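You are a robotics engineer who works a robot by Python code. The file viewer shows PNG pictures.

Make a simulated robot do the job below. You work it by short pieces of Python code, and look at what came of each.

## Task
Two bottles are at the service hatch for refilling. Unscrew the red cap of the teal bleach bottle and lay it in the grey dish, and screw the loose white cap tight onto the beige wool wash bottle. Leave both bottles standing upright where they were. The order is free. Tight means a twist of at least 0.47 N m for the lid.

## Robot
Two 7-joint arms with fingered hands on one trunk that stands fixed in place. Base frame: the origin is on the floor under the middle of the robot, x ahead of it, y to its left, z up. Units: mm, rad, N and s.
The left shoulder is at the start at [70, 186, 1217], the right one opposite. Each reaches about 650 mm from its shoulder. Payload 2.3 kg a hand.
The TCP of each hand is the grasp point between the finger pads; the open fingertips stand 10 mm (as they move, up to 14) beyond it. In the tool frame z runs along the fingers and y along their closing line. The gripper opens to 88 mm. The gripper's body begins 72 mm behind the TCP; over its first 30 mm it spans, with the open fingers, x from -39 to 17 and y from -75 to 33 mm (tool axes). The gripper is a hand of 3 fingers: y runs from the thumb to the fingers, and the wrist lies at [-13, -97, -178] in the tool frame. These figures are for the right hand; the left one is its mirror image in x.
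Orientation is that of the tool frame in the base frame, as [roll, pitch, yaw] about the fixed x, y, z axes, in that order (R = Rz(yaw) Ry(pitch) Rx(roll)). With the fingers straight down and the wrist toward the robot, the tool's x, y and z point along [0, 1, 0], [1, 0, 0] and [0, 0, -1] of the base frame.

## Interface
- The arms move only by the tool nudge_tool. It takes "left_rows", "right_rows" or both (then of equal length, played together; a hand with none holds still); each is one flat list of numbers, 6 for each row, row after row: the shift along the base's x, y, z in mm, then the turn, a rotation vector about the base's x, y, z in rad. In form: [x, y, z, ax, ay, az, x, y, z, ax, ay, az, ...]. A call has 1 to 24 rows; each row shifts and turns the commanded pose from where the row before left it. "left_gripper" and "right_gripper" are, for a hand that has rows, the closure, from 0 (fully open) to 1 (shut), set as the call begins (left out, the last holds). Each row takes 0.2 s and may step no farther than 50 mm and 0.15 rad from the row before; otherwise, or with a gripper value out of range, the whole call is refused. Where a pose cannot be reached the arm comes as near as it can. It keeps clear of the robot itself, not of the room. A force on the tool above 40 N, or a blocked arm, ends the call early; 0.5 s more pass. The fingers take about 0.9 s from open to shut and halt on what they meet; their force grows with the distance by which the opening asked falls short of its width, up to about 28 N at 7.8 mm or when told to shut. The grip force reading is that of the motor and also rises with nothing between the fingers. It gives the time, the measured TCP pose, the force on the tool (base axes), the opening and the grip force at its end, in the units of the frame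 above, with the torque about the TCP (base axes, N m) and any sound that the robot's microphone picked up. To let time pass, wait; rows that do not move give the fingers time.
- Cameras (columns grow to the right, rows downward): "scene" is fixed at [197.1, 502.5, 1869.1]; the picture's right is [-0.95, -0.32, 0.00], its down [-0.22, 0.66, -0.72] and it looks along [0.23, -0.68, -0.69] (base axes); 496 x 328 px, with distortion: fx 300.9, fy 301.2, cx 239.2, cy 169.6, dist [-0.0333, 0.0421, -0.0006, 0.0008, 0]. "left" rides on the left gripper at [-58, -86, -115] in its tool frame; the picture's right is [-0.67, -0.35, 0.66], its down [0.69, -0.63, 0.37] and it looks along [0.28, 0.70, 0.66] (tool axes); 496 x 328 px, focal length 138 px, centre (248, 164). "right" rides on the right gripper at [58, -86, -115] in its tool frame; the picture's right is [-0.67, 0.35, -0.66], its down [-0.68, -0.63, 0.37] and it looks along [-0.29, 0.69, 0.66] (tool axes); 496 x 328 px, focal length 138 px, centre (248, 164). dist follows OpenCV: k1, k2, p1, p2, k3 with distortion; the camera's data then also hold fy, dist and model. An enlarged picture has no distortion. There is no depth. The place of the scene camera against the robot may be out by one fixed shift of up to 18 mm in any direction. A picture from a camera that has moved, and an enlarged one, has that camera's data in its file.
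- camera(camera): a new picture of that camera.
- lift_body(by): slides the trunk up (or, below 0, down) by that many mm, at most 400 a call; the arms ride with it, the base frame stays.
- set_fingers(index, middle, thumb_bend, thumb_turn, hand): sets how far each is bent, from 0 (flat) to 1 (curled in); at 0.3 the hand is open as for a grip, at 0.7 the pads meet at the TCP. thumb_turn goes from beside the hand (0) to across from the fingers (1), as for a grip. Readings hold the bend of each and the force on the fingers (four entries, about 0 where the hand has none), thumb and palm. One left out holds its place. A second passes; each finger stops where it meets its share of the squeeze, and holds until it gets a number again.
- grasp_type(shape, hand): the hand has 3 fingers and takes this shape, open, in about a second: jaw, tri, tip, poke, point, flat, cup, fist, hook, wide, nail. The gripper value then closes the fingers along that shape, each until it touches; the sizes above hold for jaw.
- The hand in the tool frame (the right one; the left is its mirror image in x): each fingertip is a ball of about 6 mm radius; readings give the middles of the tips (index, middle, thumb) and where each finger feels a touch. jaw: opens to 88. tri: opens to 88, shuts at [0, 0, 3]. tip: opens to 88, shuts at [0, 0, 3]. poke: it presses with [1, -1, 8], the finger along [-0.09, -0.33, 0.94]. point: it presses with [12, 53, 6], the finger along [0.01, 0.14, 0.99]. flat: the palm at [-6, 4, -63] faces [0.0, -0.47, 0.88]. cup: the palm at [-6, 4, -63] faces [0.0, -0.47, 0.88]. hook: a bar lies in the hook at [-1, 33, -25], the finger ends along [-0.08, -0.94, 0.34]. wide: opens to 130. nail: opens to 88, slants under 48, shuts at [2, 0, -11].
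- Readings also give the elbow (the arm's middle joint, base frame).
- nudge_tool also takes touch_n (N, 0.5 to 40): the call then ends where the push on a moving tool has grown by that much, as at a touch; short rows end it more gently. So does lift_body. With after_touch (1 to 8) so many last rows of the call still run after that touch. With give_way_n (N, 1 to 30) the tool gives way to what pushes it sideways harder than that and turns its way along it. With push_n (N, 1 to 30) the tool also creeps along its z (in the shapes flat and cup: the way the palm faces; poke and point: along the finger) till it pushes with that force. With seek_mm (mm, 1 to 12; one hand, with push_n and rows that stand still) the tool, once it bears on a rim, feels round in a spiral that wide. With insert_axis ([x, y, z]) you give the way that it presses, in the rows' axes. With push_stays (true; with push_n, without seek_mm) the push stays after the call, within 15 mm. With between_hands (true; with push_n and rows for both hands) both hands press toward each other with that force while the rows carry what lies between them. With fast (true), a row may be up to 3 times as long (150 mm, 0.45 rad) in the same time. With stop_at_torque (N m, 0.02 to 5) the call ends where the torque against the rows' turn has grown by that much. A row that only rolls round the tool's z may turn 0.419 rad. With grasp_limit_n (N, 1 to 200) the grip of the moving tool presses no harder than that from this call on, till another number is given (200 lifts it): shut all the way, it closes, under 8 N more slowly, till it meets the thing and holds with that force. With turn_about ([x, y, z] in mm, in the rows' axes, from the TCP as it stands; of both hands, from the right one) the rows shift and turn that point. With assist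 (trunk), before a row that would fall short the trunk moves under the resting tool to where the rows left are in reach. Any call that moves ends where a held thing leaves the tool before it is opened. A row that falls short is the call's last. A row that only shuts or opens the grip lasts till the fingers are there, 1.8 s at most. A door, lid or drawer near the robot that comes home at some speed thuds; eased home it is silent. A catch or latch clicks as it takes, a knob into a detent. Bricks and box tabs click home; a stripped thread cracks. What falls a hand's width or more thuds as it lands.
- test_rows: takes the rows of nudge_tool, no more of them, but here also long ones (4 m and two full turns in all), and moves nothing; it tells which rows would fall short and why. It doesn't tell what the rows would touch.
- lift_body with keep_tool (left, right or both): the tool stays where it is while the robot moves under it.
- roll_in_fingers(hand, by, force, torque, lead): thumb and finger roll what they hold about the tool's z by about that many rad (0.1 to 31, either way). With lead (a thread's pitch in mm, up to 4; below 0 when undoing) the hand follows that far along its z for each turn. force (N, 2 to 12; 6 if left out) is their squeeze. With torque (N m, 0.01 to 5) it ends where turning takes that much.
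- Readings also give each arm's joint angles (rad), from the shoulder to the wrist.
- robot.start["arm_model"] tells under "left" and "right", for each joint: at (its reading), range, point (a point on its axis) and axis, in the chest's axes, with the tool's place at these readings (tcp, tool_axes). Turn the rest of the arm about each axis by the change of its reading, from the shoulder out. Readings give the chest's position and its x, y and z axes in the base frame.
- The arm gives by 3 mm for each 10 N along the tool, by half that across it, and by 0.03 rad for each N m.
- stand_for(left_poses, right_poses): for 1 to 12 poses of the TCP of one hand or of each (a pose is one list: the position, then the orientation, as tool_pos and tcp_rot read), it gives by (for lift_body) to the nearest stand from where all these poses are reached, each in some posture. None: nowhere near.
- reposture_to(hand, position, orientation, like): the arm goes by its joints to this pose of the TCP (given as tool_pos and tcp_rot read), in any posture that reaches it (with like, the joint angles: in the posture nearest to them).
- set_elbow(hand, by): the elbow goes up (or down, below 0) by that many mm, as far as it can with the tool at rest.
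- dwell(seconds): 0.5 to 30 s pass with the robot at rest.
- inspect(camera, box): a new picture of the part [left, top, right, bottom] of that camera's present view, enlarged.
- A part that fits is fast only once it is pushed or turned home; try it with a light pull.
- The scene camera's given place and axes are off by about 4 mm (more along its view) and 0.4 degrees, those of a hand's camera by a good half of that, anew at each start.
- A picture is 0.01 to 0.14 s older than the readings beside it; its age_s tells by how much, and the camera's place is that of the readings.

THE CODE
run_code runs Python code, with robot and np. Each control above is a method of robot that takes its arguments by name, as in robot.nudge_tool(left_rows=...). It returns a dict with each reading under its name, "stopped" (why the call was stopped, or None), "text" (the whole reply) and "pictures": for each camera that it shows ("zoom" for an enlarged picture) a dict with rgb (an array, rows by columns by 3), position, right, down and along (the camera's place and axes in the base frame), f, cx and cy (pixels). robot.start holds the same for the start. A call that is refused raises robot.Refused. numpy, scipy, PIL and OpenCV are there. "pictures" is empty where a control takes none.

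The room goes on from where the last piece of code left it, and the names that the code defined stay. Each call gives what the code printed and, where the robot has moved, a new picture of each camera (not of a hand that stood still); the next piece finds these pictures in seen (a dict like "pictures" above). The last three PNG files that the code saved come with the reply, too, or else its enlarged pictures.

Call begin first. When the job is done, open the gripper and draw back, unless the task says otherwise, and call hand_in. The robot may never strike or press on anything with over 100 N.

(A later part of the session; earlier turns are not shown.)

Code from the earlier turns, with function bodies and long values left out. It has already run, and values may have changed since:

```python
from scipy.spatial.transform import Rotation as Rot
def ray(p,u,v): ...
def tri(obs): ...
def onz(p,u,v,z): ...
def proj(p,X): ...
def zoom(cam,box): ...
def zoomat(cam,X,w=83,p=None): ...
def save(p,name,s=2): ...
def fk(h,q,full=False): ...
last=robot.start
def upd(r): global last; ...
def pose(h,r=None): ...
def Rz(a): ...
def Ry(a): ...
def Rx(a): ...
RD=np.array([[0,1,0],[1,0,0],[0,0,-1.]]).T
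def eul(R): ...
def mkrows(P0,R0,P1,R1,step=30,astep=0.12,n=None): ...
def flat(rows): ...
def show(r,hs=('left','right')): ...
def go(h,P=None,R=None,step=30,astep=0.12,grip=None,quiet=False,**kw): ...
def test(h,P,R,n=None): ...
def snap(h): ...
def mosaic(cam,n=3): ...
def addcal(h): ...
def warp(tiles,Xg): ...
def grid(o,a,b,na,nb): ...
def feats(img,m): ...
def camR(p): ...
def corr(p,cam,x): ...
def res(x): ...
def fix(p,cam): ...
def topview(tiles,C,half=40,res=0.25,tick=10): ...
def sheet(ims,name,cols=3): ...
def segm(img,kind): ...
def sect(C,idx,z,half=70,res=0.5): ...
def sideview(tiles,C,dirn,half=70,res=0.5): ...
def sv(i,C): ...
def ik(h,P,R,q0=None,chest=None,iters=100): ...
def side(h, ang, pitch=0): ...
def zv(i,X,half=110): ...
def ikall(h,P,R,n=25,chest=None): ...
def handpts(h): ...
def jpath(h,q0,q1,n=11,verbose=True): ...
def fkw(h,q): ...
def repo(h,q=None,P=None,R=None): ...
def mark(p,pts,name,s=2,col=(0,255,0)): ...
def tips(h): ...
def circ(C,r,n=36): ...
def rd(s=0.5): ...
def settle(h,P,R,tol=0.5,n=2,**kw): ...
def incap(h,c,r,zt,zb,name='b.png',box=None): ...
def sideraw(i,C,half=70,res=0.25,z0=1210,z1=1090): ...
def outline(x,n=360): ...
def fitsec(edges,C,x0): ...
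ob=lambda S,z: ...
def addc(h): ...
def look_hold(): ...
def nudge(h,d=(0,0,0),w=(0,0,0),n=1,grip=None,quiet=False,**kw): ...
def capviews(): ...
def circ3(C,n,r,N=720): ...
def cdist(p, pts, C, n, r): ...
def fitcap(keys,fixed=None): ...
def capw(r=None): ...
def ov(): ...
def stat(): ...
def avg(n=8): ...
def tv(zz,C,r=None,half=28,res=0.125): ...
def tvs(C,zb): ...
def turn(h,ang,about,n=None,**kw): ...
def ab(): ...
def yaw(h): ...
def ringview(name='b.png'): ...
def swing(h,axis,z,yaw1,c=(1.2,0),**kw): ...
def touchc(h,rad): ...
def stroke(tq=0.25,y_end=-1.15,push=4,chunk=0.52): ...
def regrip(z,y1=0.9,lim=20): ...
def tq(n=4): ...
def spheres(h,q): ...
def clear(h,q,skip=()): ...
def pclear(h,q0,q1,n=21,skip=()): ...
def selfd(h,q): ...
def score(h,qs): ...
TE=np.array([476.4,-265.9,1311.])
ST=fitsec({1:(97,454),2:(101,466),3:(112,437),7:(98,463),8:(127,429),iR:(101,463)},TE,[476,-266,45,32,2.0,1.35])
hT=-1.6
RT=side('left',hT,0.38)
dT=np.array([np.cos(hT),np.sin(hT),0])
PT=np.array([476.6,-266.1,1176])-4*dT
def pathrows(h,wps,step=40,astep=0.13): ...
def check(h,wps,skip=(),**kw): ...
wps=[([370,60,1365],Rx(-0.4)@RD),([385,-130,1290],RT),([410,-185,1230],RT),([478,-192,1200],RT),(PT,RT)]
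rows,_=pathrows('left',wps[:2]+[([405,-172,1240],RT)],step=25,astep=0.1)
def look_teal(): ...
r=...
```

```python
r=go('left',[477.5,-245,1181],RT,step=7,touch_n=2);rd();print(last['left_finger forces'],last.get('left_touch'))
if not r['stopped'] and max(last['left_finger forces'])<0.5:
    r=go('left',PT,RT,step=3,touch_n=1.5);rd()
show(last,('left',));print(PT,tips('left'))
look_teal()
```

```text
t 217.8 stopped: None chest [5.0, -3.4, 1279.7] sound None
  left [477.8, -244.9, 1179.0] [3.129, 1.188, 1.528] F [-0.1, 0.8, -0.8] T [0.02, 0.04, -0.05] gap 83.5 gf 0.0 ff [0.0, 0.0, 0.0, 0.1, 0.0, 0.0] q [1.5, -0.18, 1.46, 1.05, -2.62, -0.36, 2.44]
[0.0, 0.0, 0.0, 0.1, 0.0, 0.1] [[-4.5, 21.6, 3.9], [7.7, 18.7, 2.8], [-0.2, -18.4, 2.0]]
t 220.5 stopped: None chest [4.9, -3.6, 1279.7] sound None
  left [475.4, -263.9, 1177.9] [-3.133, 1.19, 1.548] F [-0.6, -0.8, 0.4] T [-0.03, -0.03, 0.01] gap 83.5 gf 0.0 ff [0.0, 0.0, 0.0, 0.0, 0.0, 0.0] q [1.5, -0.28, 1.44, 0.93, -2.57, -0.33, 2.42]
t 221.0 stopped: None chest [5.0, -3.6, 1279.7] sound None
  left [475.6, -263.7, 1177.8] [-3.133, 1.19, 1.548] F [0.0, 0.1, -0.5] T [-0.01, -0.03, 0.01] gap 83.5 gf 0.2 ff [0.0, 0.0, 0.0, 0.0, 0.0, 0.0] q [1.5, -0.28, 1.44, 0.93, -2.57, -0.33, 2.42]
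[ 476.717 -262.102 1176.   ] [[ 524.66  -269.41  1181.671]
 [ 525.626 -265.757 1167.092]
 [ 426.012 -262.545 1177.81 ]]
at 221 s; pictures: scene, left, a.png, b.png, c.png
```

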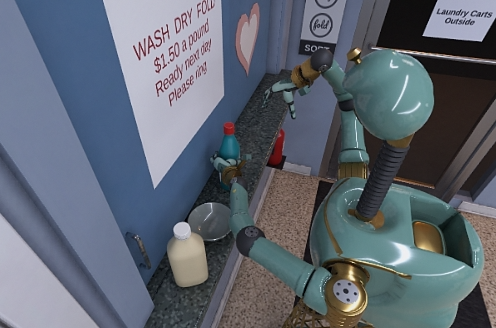

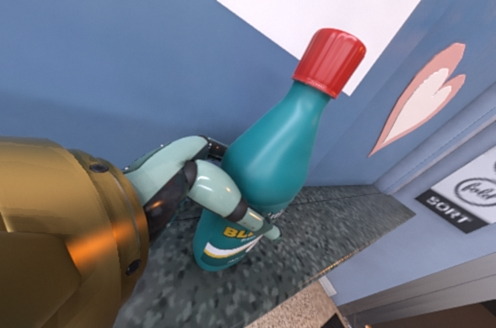

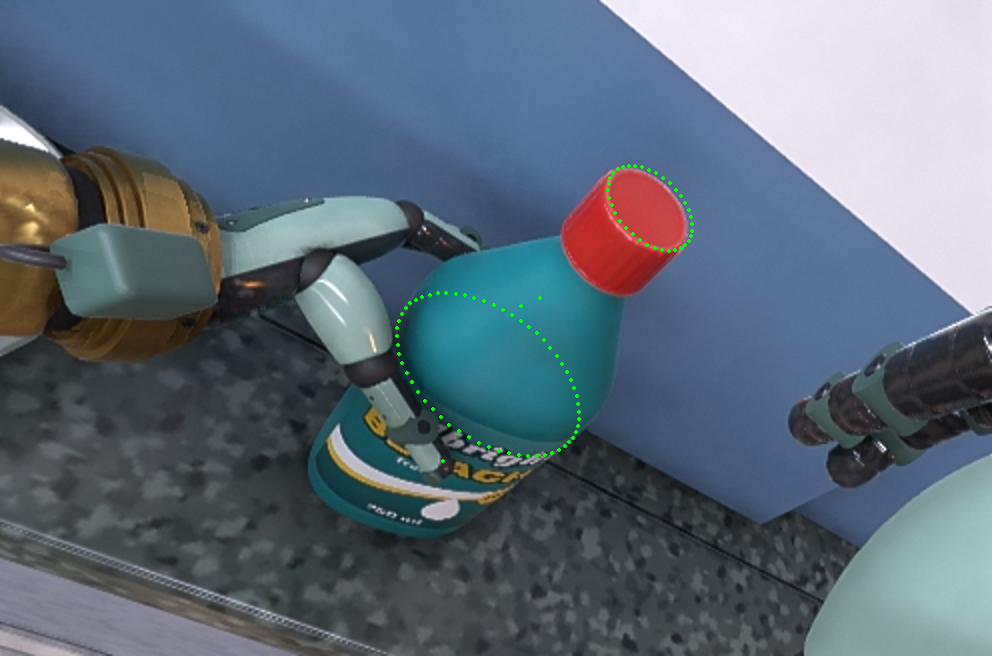

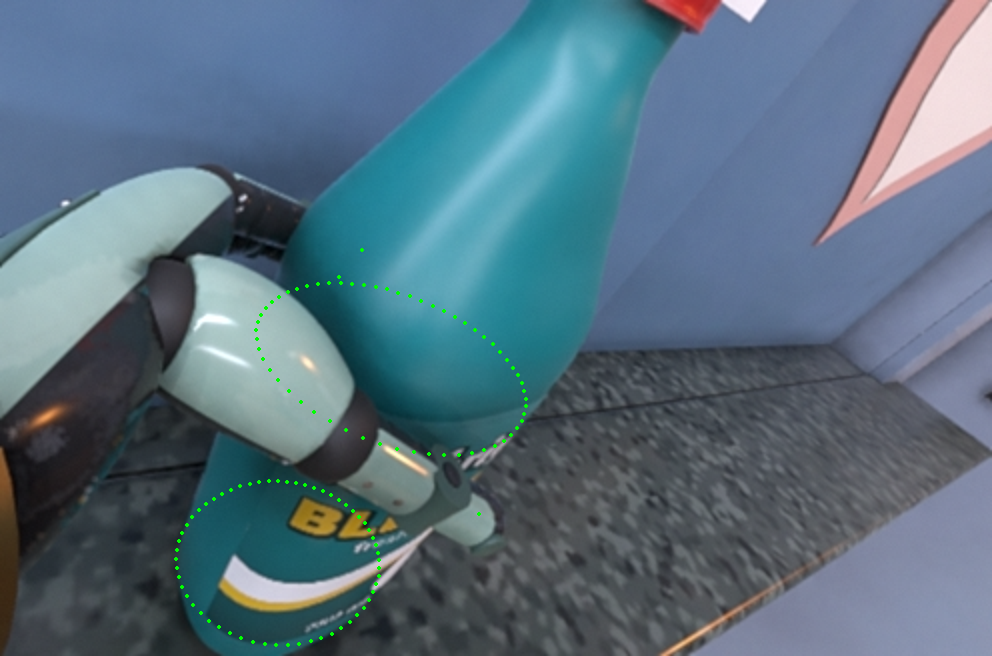

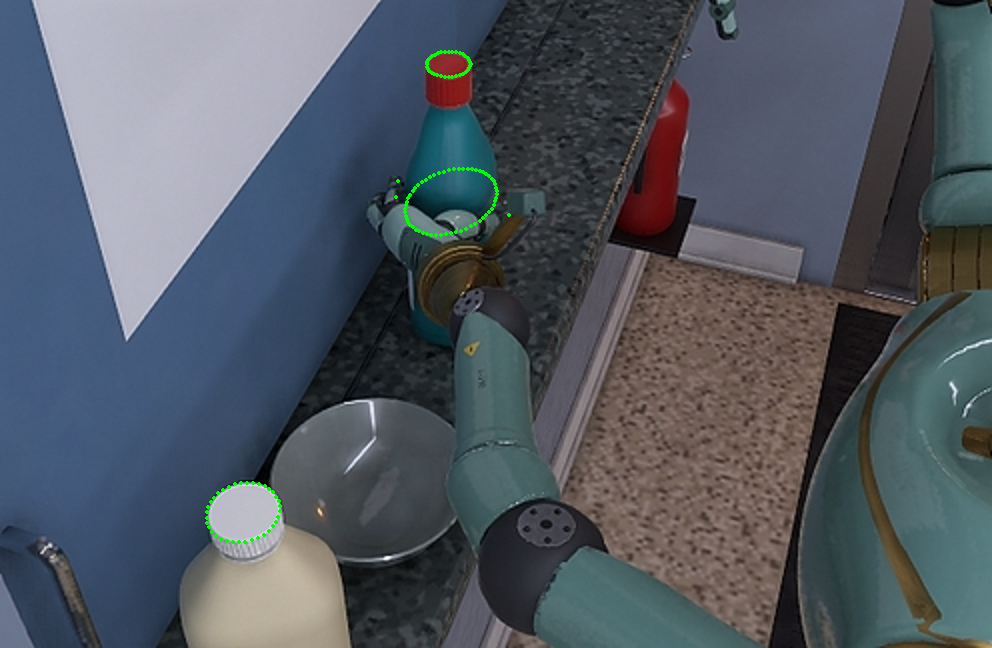

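```python
def upd(r):
    global last
    if 'left_tool_pos' in r or 'right_tool_pos' in r:
        last={**{k:v for k,v in last.items() if not k.endswith(('_touch','mean force'))},**r}
    return r
R0=Rz(-0.95)@RD
print(test('right',[476.4,-265.9,1345],R0))
go('right',[476.4,-265.9,1345],R0,step=18,grip=0.33);rd()
show(last)
r=nudge('left',n=4,grip=1.0,grasp_limit_n=6);rd(1);show(last,('left',));print(last.get('left_touch'),last['left_fingertips'])
def redviews():
    zr=fix(zoom('right',[150,140,300,240]),'right')
    zl=fix(zoom('left',[270,0,400,110]),'left')
    zs=fix(zoom('scene',[188,102,271,157]),'scene')
    return zl,zr,zs
zl,zr,zs=redviews()
for z,nm in((zl,'a.png'),(zr,'b.png'),(zs,'c.png')):mark(z,np.vstack([circ(TE,16.5),circ(TE-[0,0,29],17),tips('right')]),nm)
```

```text
every row is in reach
right fingertips at the last pose, as now bent (base frame): [[509.0, -303.0, 1343.0], [498.0, -312.0, 1342.0], [447.0, -224.0, 1344.0]]
t 223.3 stopped: None chest [8.3, -2.4, 1278.9] sound None
  right [478.5, -264.8, 1346.6] [-3.14, 0.008, 0.622] F [-0.5, 0.8, -0.8] T [0.01, 0.03, 0.02] gap 59.6 gf 0.1 ff [0.1, 0.0, 0.1, 0.0, 0.1, 0.0] q [2.41, 0.4, 1.08, 0.91, -1.56, -1.78, 1.2]
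t 223.8 stopped: None chest [7.6, -4.1, 1279.3] sound None
  left [475.6, -262.6, 1177.2] [-3.133, 1.19, 1.55] F [-0.3, -0.6, 0.4] T [0.01, 0.0, 0.01] gap 83.5 gf 0.0 ff [0.1, 0.1, 0.0, 0.0, 0.1, 0.0] q [1.5, -0.27, 1.44, 0.94, -2.58, -0.34, 2.42]
  right [478.5, -265.5, 1347.0] [-3.139, 0.003, 0.619] F [-0.1, 1.1, -0.3] T [0.01, -0.02, -0.01] gap 59.6 gf 0.0 ff [0.0, 0.0, 0.0, 0.1, 0.0, 0.0] q [2.41, 0.4, 1.08, 0.91, -1.55, -1.78, 1.2]
t 225.4 stopped: None chest [7.0, -3.3, 1278.8] sound None
  left [474.9, -262.7, 1177.8] [-3.133, 1.19, 1.55] F [-0.9, -0.5, -0.1] T [-0.02, 0.01, 0.03] gap 66.6 gf 6.1 ff [4.1, 1.7, 0.1, 0.0, 6.5, 0.0] q [1.5, -0.27, 1.44, 0.94, -2.58, -0.34, 2.42]
t 226.4 stopped: None chest [6.9, -3.4, 1278.8] sound None
  left [475.0, -262.7, 1177.8] [-3.133, 1.19, 1.55] F [-1.4, -0.5, 0.6] T [-0.01, 0.03, 0.02] gap 66.3 gf 5.9 ff [3.8, 1.5, 0.0, 0.0, 6.4, 0.0] q [1.5, -0.27, 1.44, 0.94, -2.58, -0.34, 2.42]
[[-5.3, 36.3, 2.6], [9.0, 36.4, 4.3], [-0.1, -32.8, 3.4]] [[-4.8, 40.1, 3.4], [9.4, 40.5, 3.9], [-1.1, -37.0, 3.3]]
at 226 s; pictures: scene, right, left, a.png, b.png, c.png
```

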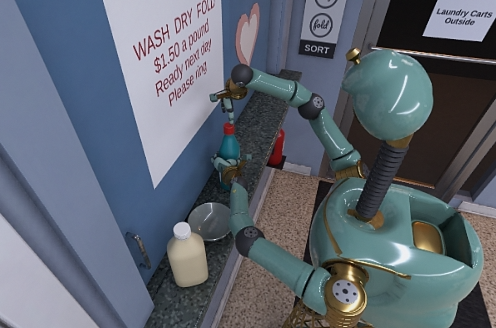

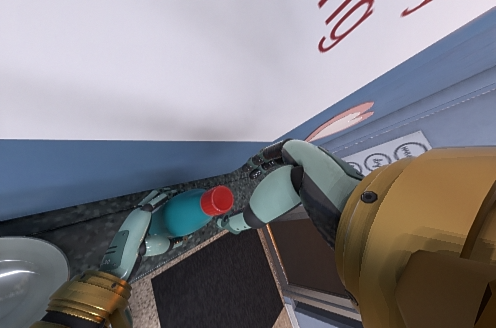

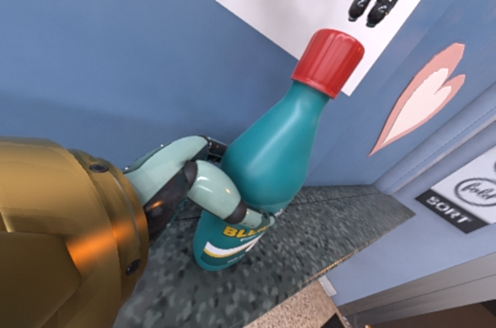

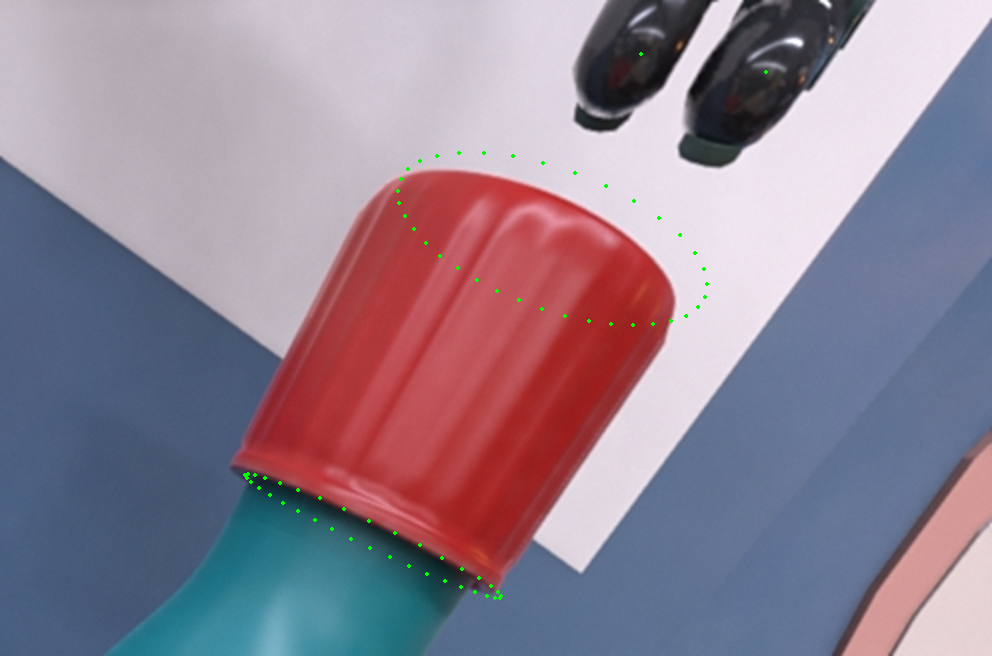

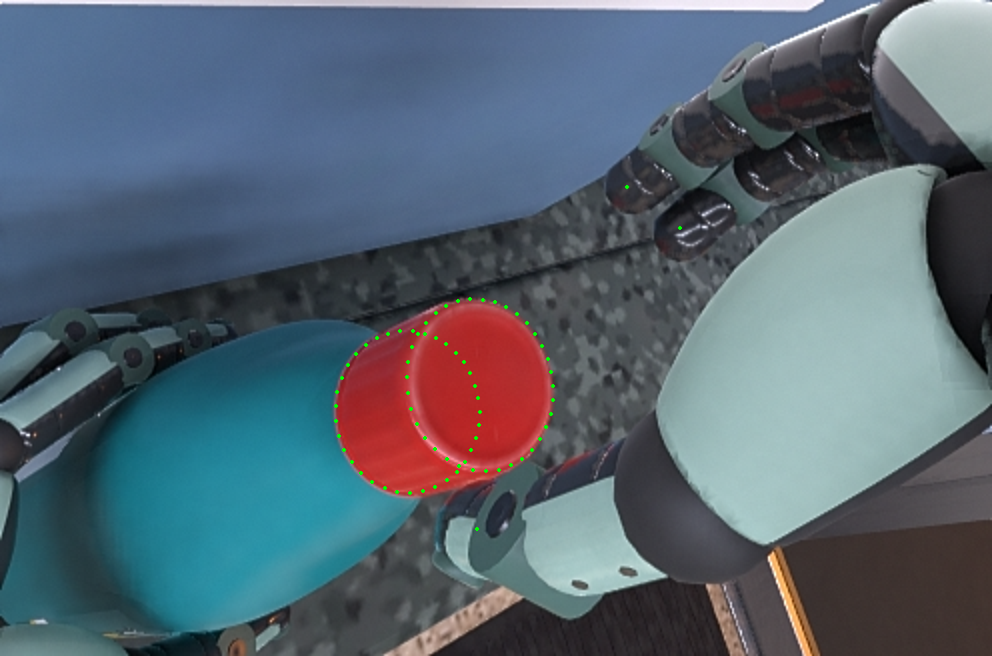

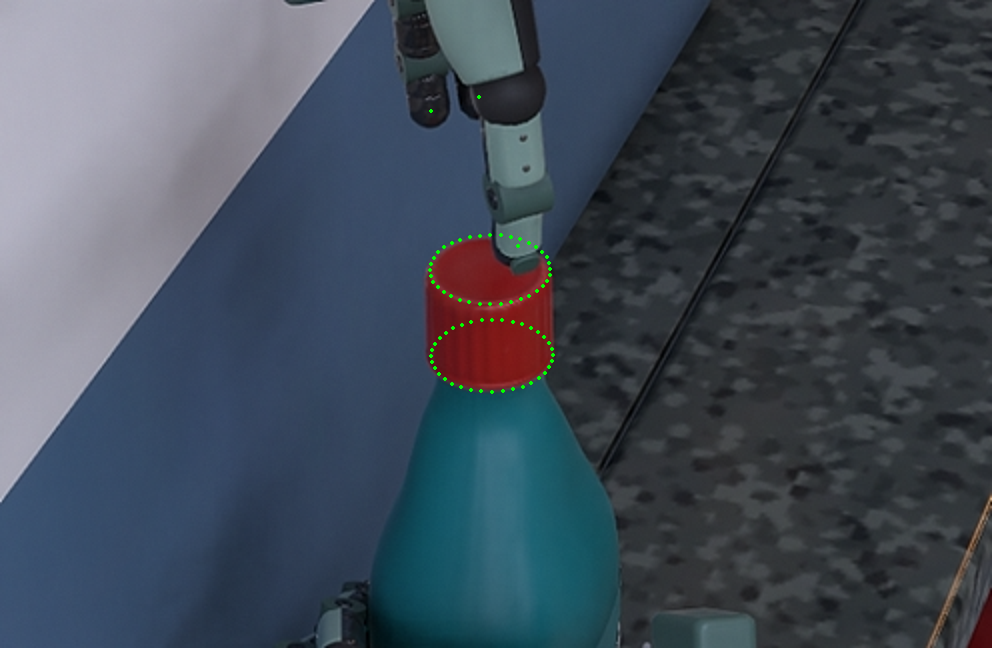

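```python
nudge('left',n=5,grip=1.0,grasp_limit_n=28);rd(1);print(last['left_touch'],last['left_mean force'])
zl,zr,zs=redviews()
sheet([tv(z,TE,16.5) for z in(zr,zs)],'a.png',2)
Pr=TE-R0@[-1.2,0,0];Pr[2]=1299
r=go('right',Pr,R0,step=6,touch_n=3);rd();show(last);print(Pr)
zl,zr,zs=redviews()
for z,nm in((zr,'b.png'),(zs,'c.png')):mark(z,np.vstack([circ(TE,16.5),circ(TE-[0,0,29],17),tips('right')]),nm)
```

```text
t 227.4 stopped: None chest [6.8, -3.4, 1278.8] sound None
  left [475.1, -262.7, 1177.9] [-3.138, 1.19, 1.546] F [-1.6, -0.2, 1.3] T [0.03, -0.01, 0.04] gap 59.9 gf 27.7 ff [19.4, 9.2, 0.0, 0.0, 29.6, 0.0] q [1.5, -0.27, 1.44, 0.94, -2.58, -0.34, 2.42]
[[-5.6, 37.5, 3.1], [8.7, 36.5, 3.2], [0.1, -32.0, 3.6]] [-0.88, -0.3, 0.58]
t 230.6 stopped: None chest [6.6, -3.6, 1278.8] sound None
  right [476.8, -265.7, 1299.8] [-3.14, 0.003, 0.622] F [0.3, 0.7, -1.1] T [0.0, -0.04, -0.03] gap 59.6 gf 0.1 ff [0.1, 0.0, 0.0, 0.0, 0.0, 0.0] q [2.39, 0.52, 1.04, 1.2, -1.56, -1.69, 1.4]
t 231.1 stopped: None chest [6.5, -3.5, 1278.8] sound None
  left [474.8, -262.7, 1177.8] [-3.133, 1.19, 1.55] F [-1.7, -0.9, 0.8] T [0.01, 0.03, 0.03] gap 56.8 gf 27.3 ff [18.4, 9.3, 0.1, 0.0, 29.0, 0.0] q [1.5, -0.27, 1.44, 0.94, -2.58, -0.34, 2.42]
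  right [476.6, -265.8, 1299.9] [-3.14, 0.003, 0.622] F [0.6, 0.2, 1.2] T [0.01, -0.02, 0.0] gap 59.6 gf 0.1 ff [0.0, 0.1, 0.1, 0.0, 0.0, 0.0] q [2.39, 0.52, 1.04, 1.2, -1.56, -1.69, 1.4]
[ 477.376 -265.202 1299.   ]
at 231 s; pictures: scene, right, left, a.png, b.png, c.png
```

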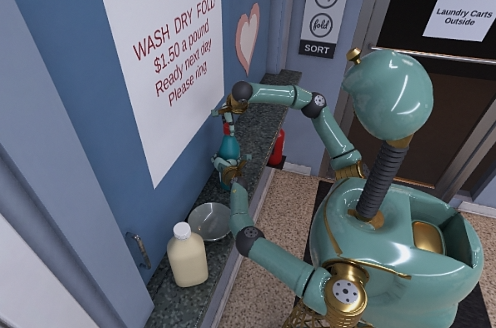

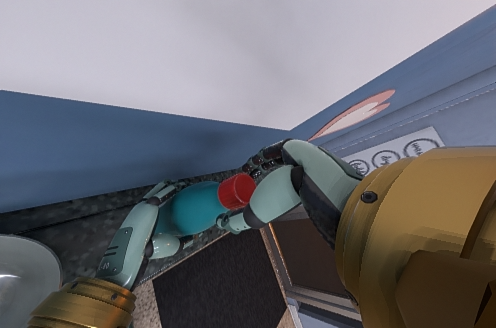

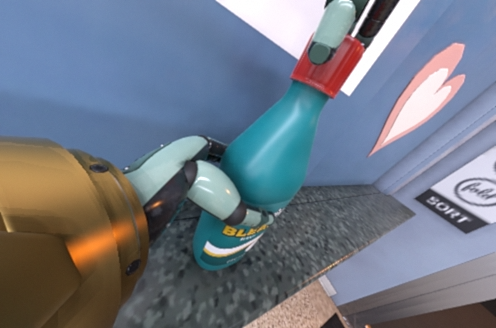

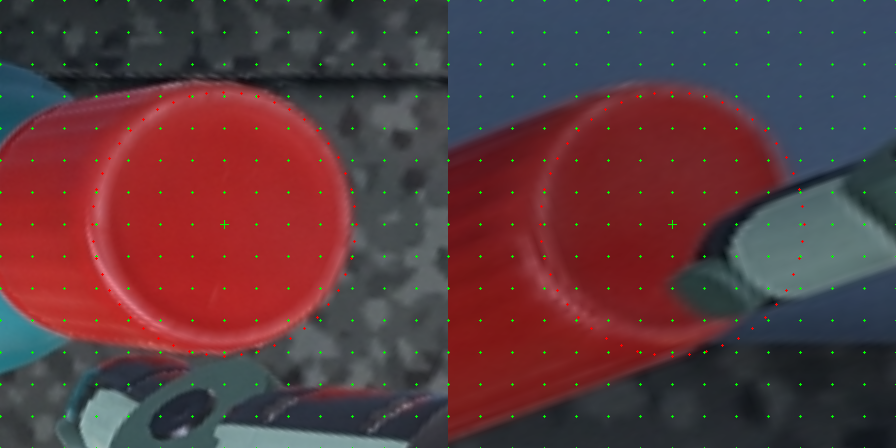

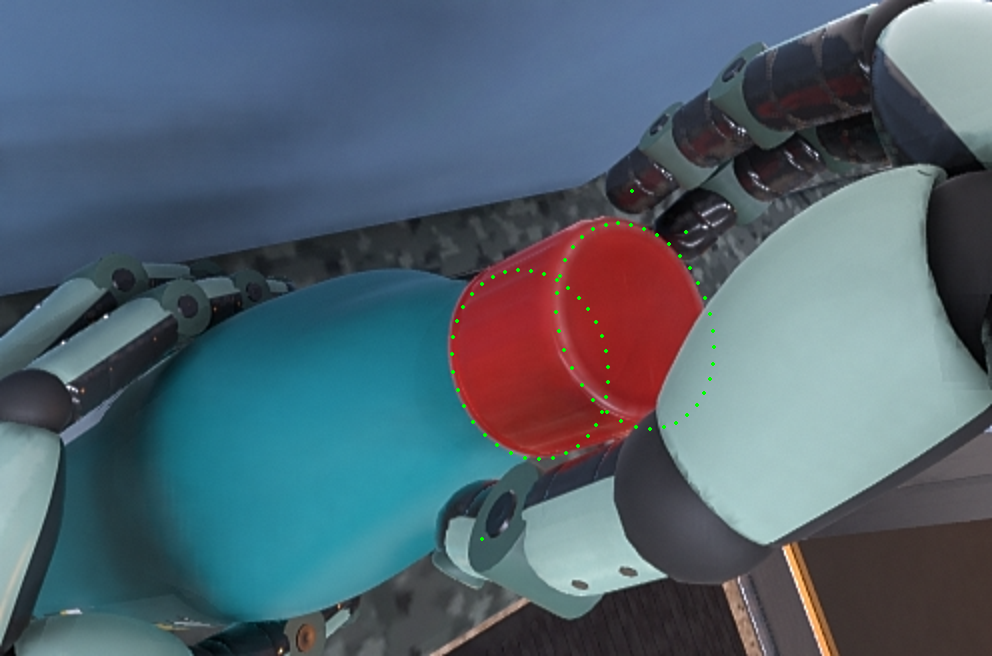

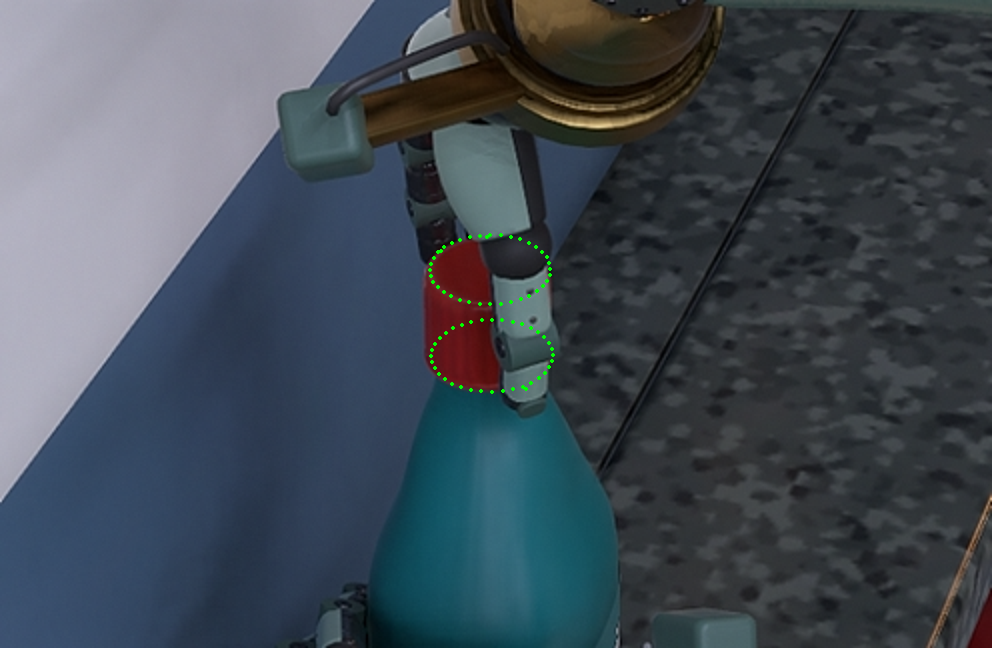

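```python
TE=np.array([477.3,-265.3,1311.])
nudge('right',[1.4,1.1,0],n=2,quiet=True)
nudge('right',n=5,grip=1.0,grasp_limit_n=7,quiet=True);rd(1);print(last.get('right_touch'),last['right_mean force'])
nudge('right',n=5,grip=1.0,grasp_limit_n=28,quiet=True);rd(1);show(last);print(last.get('right_touch'),last['right_mean force'],touchc('right',16))
cr=np.array([-1.2,0,3.5])
def abr(): return pose('right')[1]@cr
def rst(r):
    print('yaw %.3f'%yaw('right'),'P',r['right_tool_pos'],'F',r['right_wrist_force'],'T',r['right_ft_torque'],'LT',r['left_ft_torque'],'LF',r['left_wrist_force'],'ff',r['right_finger forces'][:5],r['stopped'],[l for l in r['text'].split('\n') if not l.startswith(('left','right','chest','trunk','time'))])
zA=redviews()
for k in range(5):
    r=turn('right',0.08,abr(),n=3,stop_at_torque=0.6);rst(r)
    if r['stopped'] or abs(r['right_ft_torque'][2])>0.95:break
zl,zr,zs=redviews();save(zA[0],'a.png');save(zl,'b.png');save(zr,'c.png')
```

```text
[[3.8, 16.2, 4.3], [-8.2, 14.9, 3.4], [1.1, -17.8, 2.3]] [1.05, -1.15, 0.15]
t 238.7 stopped: None chest [5.6, -3.0, 1278.1] sound None
  left [473.5, -262.1, 1178.3] [3.138, 1.193, 1.529] F [-3.7, 0.2, 0.9] T [-0.03, -0.1, -0.2] gap 55.8 gf 28.1 ff [17.5, 8.6, 0.0, 0.1, 29.6, 0.0] q [1.5, -0.28, 1.44, 0.94, -2.57, -0.32, 2.41]
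  right [479.3, -264.1, 1299.4] [3.139, -0.004, 0.623] F [3.1, -1.4, 1.6] T [-0.04, 0.02, 0.25] gap 21.6 gf 28.3 ff [25.6, 14.6, 0.0, 0.0, 23.1, 0.1] q [2.4, 0.52, 1.04, 1.21, -1.56, -1.68, 1.4]
[[2.9, 15.2, 3.2], [-8.9, 16.1, 4.0], [-0.5, -19.3, 1.5]] [2.91, -1.06, 1.41] [-2.812 -0.744]
yaw -0.871 P [478.5, -264.4, 1299.7] F [3.6, -2.1, 0.6] T [-0.01, -0.02, 0.07] LT [-0.03, -0.14, -0.11] LF [-3.9, 2.6, 0.2] ff [24.4, 15.0, 0.1, 0.1, 23.7] None []
yaw -0.796 P [477.5, -265.5, 1299.2] F [3.2, -0.3, 0.0] T [0.0, -0.05, -0.06] LT [-0.01, -0.09, -0.03] LF [-4.4, -0.2, 0.8] ff [23.3, 15.5, 0.0, 0.0, 25.6] None []
yaw -0.719 P [476.8, -265.0, 1299.6] F [3.0, 0.3, 0.3] T [-0.02, 0.0, -0.13] LT [-0.02, -0.12, 0.09] LF [-5.0, 1.3, 0.0] ff [22.5, 16.6, 0.0, 0.0, 27.0] None []
yaw -0.644 P [476.6, -264.8, 1300.1] F [4.4, -0.8, -0.3] T [-0.05, -0.04, -0.26] LT [0.0, -0.2, 0.2] LF [-6.8, 2.6, 0.0] ff [24.0, 20.8, 0.1, 0.0, 27.6] None []
yaw -0.564 P [476.2, -264.8, 1300.3] F [5.4, 0.0, 0.3] T [-0.01, -0.03, -0.3] LT [-0.05, -0.3, 0.28] LF [-7.0, 0.5, 0.7] ff [19.6, 15.9, 0.0, 0.1, 29.7] None []
at 244 s; pictures: scene, right, a.png, b.png, c.png
```

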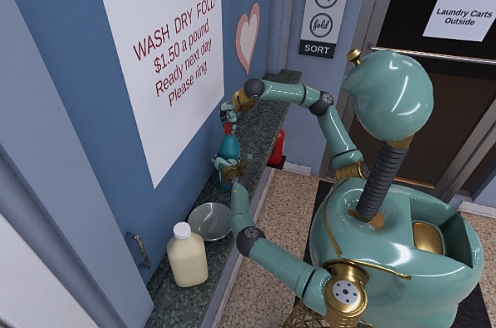

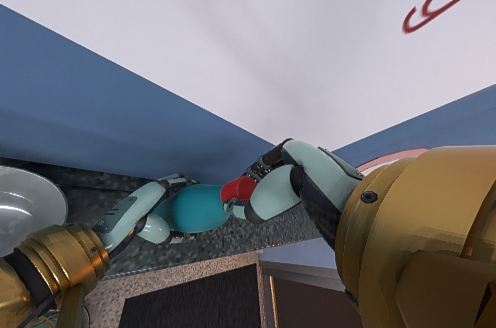

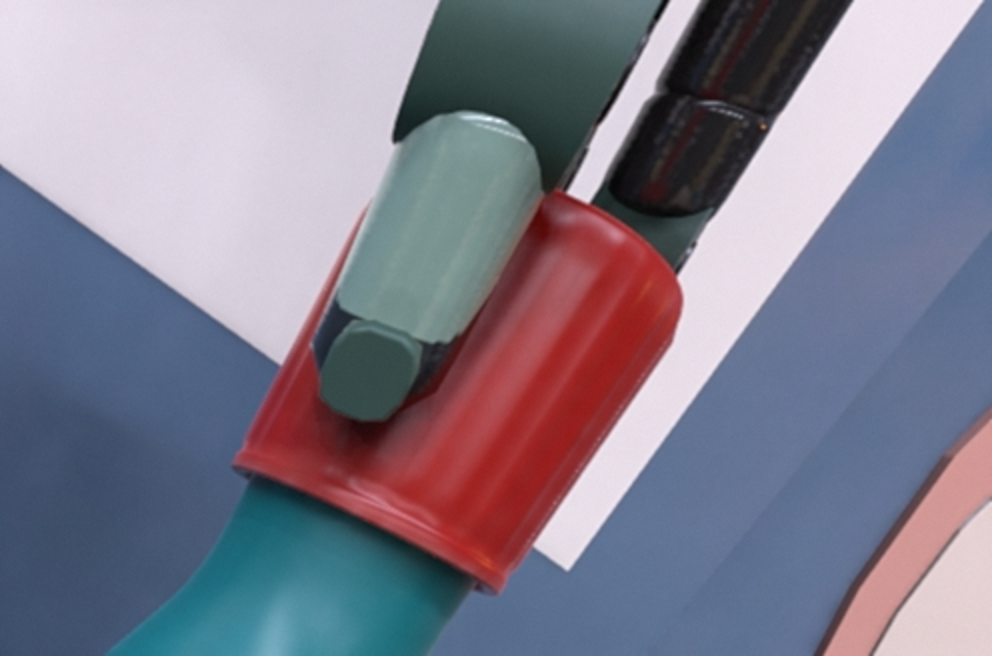

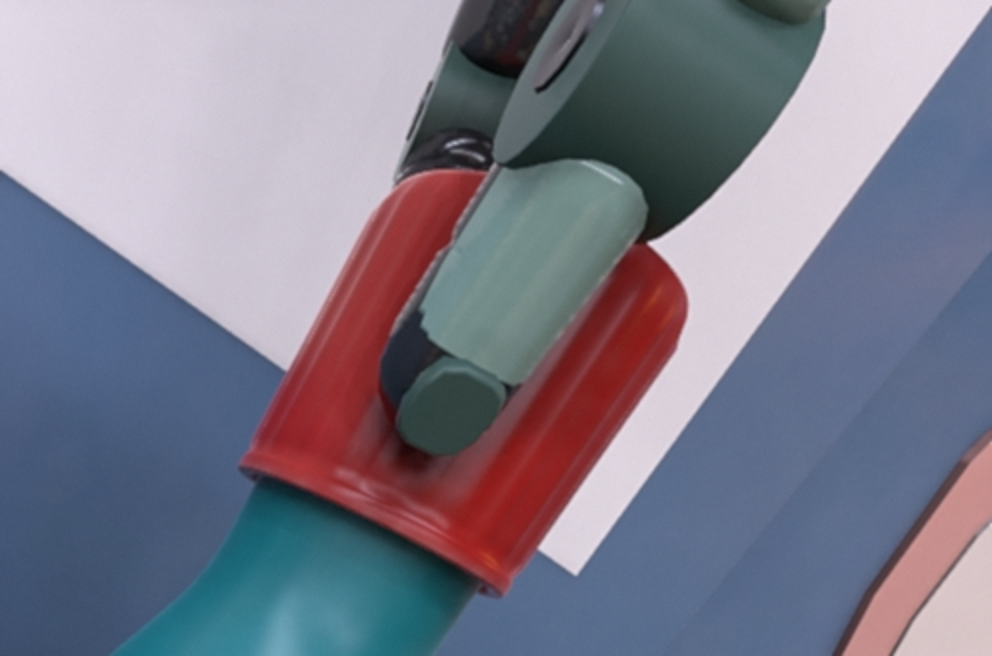

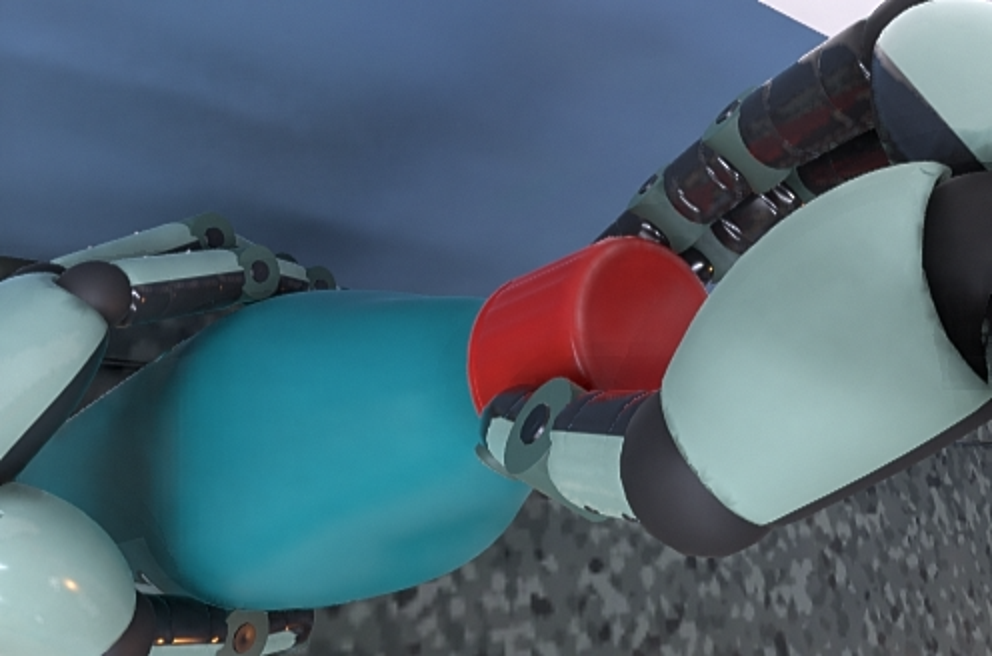

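```python
def relieve(h,k=0.4,thr=2.0,zk=0.0):
    r=rd();F=np.array(r[h+'_mean force'])
    if np.linalg.norm(F[:2])>thr:
        d=np.clip(np.r_[k*F[:2],zk*F[2]],-2.5,2.5);nudge(h,d,n=1,quiet=True)
    return F
print(relieve('right'))
for k in range(8):
    r=turn('right',0.08,abr(),n=3,stop_at_torque=0.6);rst(r)
    if r['stopped'] or abs(r['right_ft_torque'][2])>1.0:break
    if k%2: relieve('right')
zl,zr,zs=redviews();save(zl,'b.png');save(zr,'c.png')
```

```text
[ 5.37  0.36 -0.3 ]
yaw -0.487 P [479.9, -263.4, 1300.3] F [3.7, 1.2, 0.5] T [-0.04, -0.01, -0.47] LT [0.03, -0.15, 0.41] LF [-4.6, -1.1, -0.4] ff [17.8, 13.4, 0.1, 0.1, 30.3] None []
yaw -0.408 P [479.5, -263.3, 1300.4] F [4.1, 0.3, -1.5] T [-0.03, -0.04, -0.5] LT [0.03, -0.17, 0.46] LF [-6.4, -0.7, 0.5] ff [19.2, 14.7, 0.1, 0.1, 30.7] None []
yaw -0.324 P [481.6, -264.6, 1299.5] F [1.1, 2.1, 1.8] T [0.01, 0.05, -0.36] LT [0.04, -0.08, 0.33] LF [-2.6, -2.6, 0.7] ff [17.9, 14.0, 0.1, 0.1, 31.0] None []
yaw -0.233 P [480.4, -262.5, 1299.0] F [0.1, 2.3, 1.7] T [0.03, -0.04, 0.04] LT [0.0, -0.02, 0.0] LF [1.5, -4.2, 1.0] ff [9.5, 13.1, 0.0, 0.0, 26.1] None []
yaw -0.154 P [481.3, -262.1, 1299.1] F [-2.1, 1.5, 1.1] T [-0.01, 0.01, 0.05] LT [0.02, 0.03, -0.03] LF [2.0, -1.5, 0.2] ff [15.2, 10.6, 0.0, 0.1, 26.5] None []
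yaw -0.073 P [479.7, -262.1, 1299.0] F [-1.0, 1.0, 1.3] T [0.01, -0.02, -0.01] LT [0.01, 0.02, 0.02] LF [1.3, -0.7, -0.4] ff [11.4, 11.2, 0.0, 0.1, 21.9] None []
yaw 0.005 P [480.0, -261.6, 1299.1] F [-1.3, 3.0, 1.0] T [0.02, 0.07, -0.02] LT [0.02, 0.04, 0.04] LF [2.0, -3.2, 0.6] ff [14.9, 12.1, 0.0, 0.0, 27.7] None []
yaw 0.084 P [480.1, -260.8, 1300.0] F [-0.7, 2.1, -0.5] T [0.02, 0.06, -0.04] LT [0.01, -0.02, 0.06] LF [1.5, -2.7, 2.1] ff [14.6, 13.2, 0.0, 0.1, 28.0] None []
at 256 s; pictures: scene, right, b.png, c.png
```

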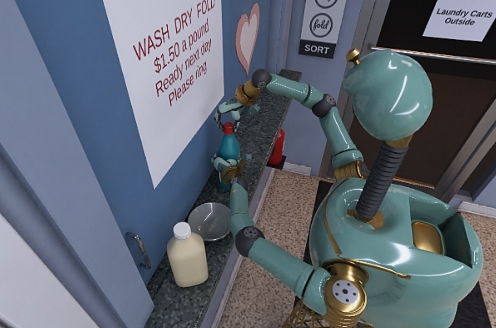

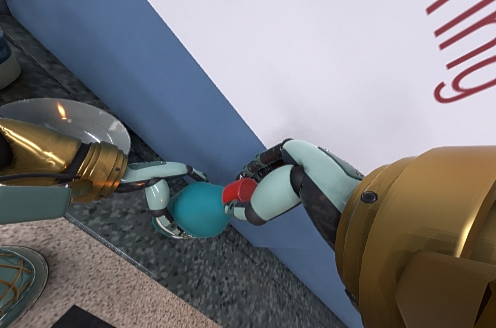

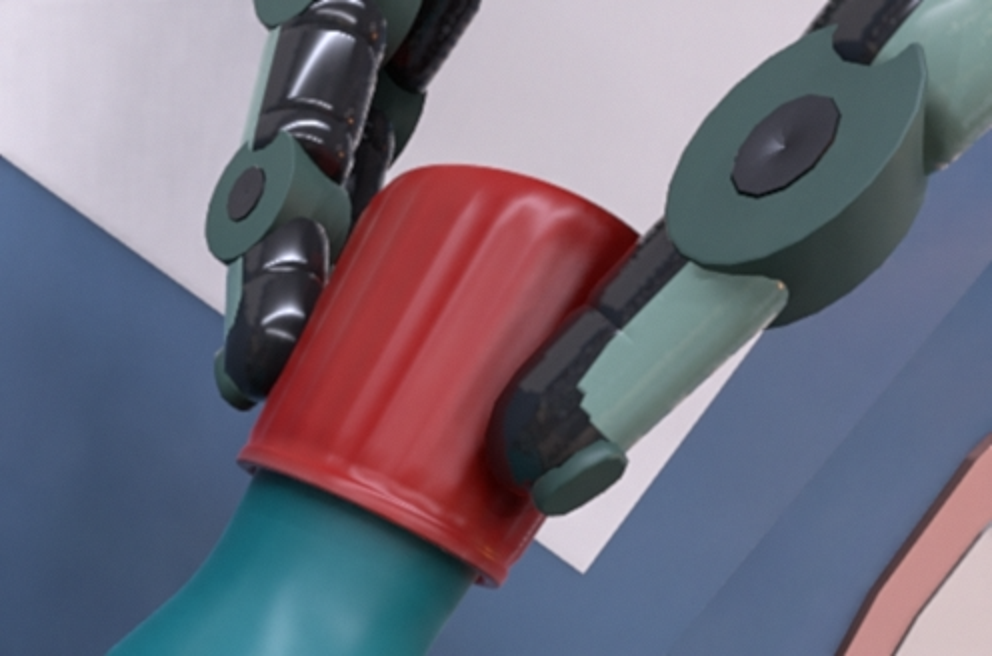

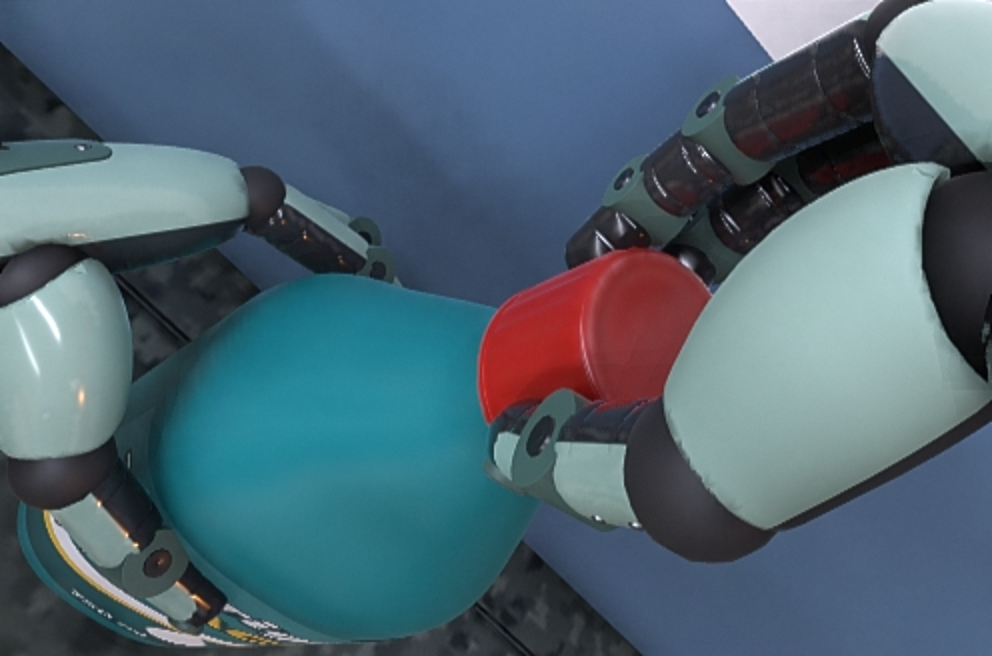

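```python
rd();print(last['right_touch'],last['right_fingertips'],touchc('right',16))
cr=np.array([-3.2,-2.2,3.5])
def turn2(ang,lead=0.5):
    n=int(np.ceil(abs(ang)/0.07))
    r=nudge('right',d=[0,0,lead*ang],w=[0,0,ang],n=n,turn_about=[float(x) for x in abr()],quiet=True,stop_at_torque=0.3);rst(r);return r
r=turn2(0.5);totR=yaw('right')+0.3
nudge('right',n=2,grip=0.36,quiet=True);rd();show(last)
zl,zr,zs=redviews()
sheet([tv(z,[478,-264,1311.5],16.5) for z in(zr,zs)],'a.png',2);save(zl,'b.png')
```

```text
[[2.8, 13.8, 2.7], [-7.8, 16.1, 2.7], [-2.4, -17.8, 2.0]] [[5.2, 16.0, 2.8], [-9.3, 18.9, 3.8], [-1.7, -20.8, 2.2]] [-4.41  -0.671]
yaw 0.585 P [477.8, -261.1, 1299.4] F [-1.3, 0.8, 1.4] T [0.0, 0.0, -0.03] LT [0.06, 0.04, 0.07] LF [1.5, -0.1, 1.3] ff [16.2, 12.6, 0.0, 0.0, 26.9] None []
t 260.6 stopped: None chest [6.8, -2.7, 1278.3] sound None
  left [474.7, -261.6, 1177.7] [-3.13, 1.191, 1.553] F [-0.9, 1.6, -0.1] T [-0.02, 0.05, -0.01] gap 55.3 gf 27.7 ff [18.3, 10.1, 0.0, 0.1, 29.4, 0.0] q [1.51, -0.27, 1.44, 0.94, -2.57, -0.34, 2.42]
  right [477.8, -261.1, 1299.4] [3.137, -0.006, 2.152] F [-0.5, -0.5, 0.3] T [0.01, 0.02, 0.0] gap 55.8 gf 0.1 ff [0.1, 0.1, 0.0, 0.0, 0.1, 0.0] q [2.22, 0.82, 1.39, 1.02, -1.12, -1.44, -0.33]
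at 261 s; pictures: scene, right, a.png, b.png
```

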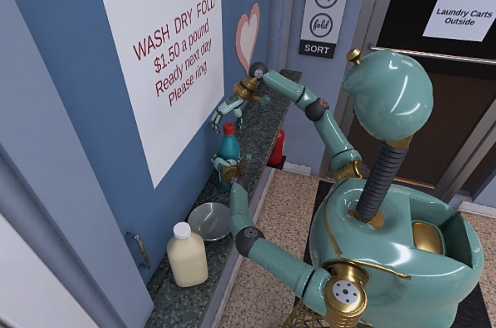

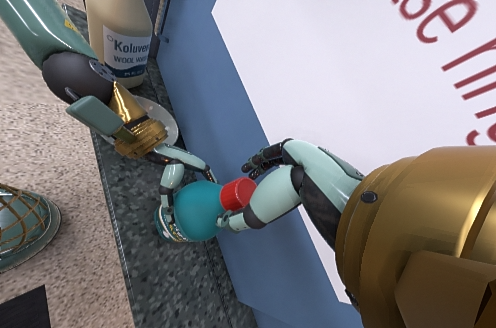

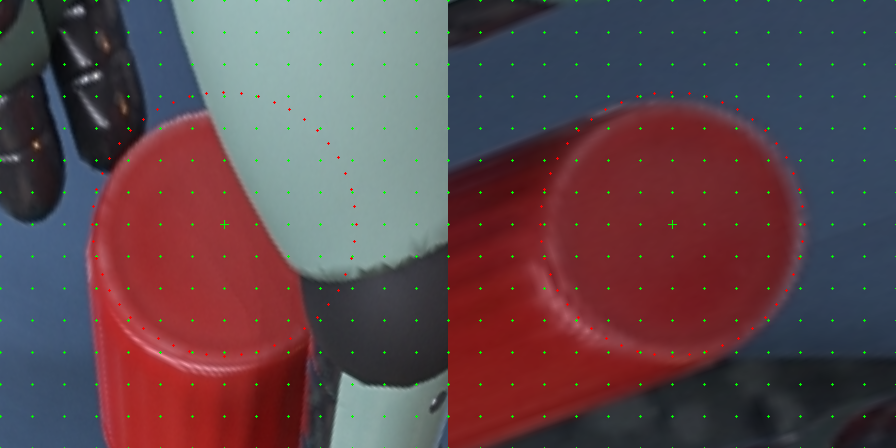

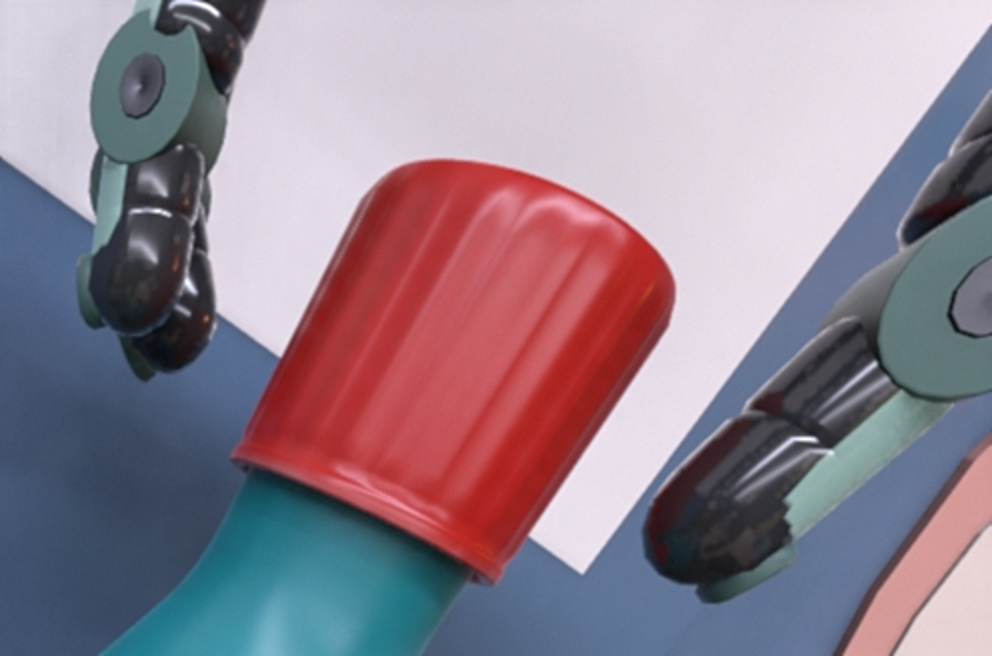

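```python
AXR=np.array([477.2,-264.4]);zR=1300.0
def ustroke():
    global cr,totR,zR
    swing('right',AXR,zR,-1.0,c=(-1.5,0));rd()
    nudge('right',n=5,grip=1.0,grasp_limit_n=12,quiet=True);rd(1);print('grip',last.get('right_touch'),last['right_mean force'],last['right_tool_pos'])
    cr=np.array([-1.5,-0.5,3.5]);y0=yaw('right')
    for k in range(3):
        r=turn2(0.53)
        if r['stopped']:break
        if k<2: relieve('right',k=0.3,thr=2.5)
    totR+=yaw('right')-y0;zR+=0.8
    z0=pose('right')[0][2]
    r=nudge('right',[0,0,6],n=8,touch_n=3,quiet=True);rd();print('total',round(totR,2),'pull',last['right_mean force'],'dz',round(pose('right')[0][2]-z0,1),r['stopped'])
    return r,pose('right')[0][2]-z0
r,dz=ustroke()
zl,zr,zs=redviews();save(zl,'b.png');save(zr,'c.png')
```

```text
grip [[3.6, 17.9, 3.5], [-8.8, 17.8, 3.8], [0.0, -16.3, 1.6]] [2.34, -1.31, 0.15] [478.8, -262.8, 1299.4]
yaw -0.460 P [478.5, -262.5, 1300.7] F [3.0, -1.0, 1.4] T [0.02, 0.03, 0.0] LT [-0.03, -0.06, 0.07] LF [-3.0, 1.4, -0.2] ff [6.3, 6.5, 0.1, 0.0, 10.1] None []
yaw 0.066 P [478.9, -262.6, 1301.2] F [0.3, 0.7, 0.0] T [0.0, 0.01, -0.02] LT [0.0, -0.02, 0.07] LF [0.3, 1.5, 0.5] ff [5.9, 5.3, 0.1, 0.0, 11.8] None []
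yaw 0.598 P [476.8, -262.9, 1299.9] F [-0.8, -0.7, 2.6] T [0.01, 0.05, -0.02] LT [0.03, -0.05, 0.06] LF [0.2, 1.9, -1.4] ff [5.7, 5.6, 0.0, 0.1, 12.1] None []
t 276.5 stopped: stopped in row 6 (right hand): the force on the tool changed by as much as was asked; the commanded pose now lies on the row's line, as far along as the tool got chest [7.7, -3.6, 1278.9] sound None
  right [476.9, -262.7, 1300.8] [-3.136, 0.002, 2.166] F [-0.2, -0.3, -2.6] T [-0.01, 0.02, -0.06] gap 28.0 gf 12.2 ff [5.9, 5.6, 0.0, 0.0, 10.9, 0.1] q [2.24, 0.81, 1.35, 1.0, -1.1, -1.44, -0.36]
total 2.47 pull [0.48, -0.79, -2.22] dz 0.9 stopped in row 6 (right hand): the force on the tool changed by as much as was asked; the commanded pose now lies on the row's line, as far along as the tool got
at 277 s; pictures: scene, right, b.png, c.png
```

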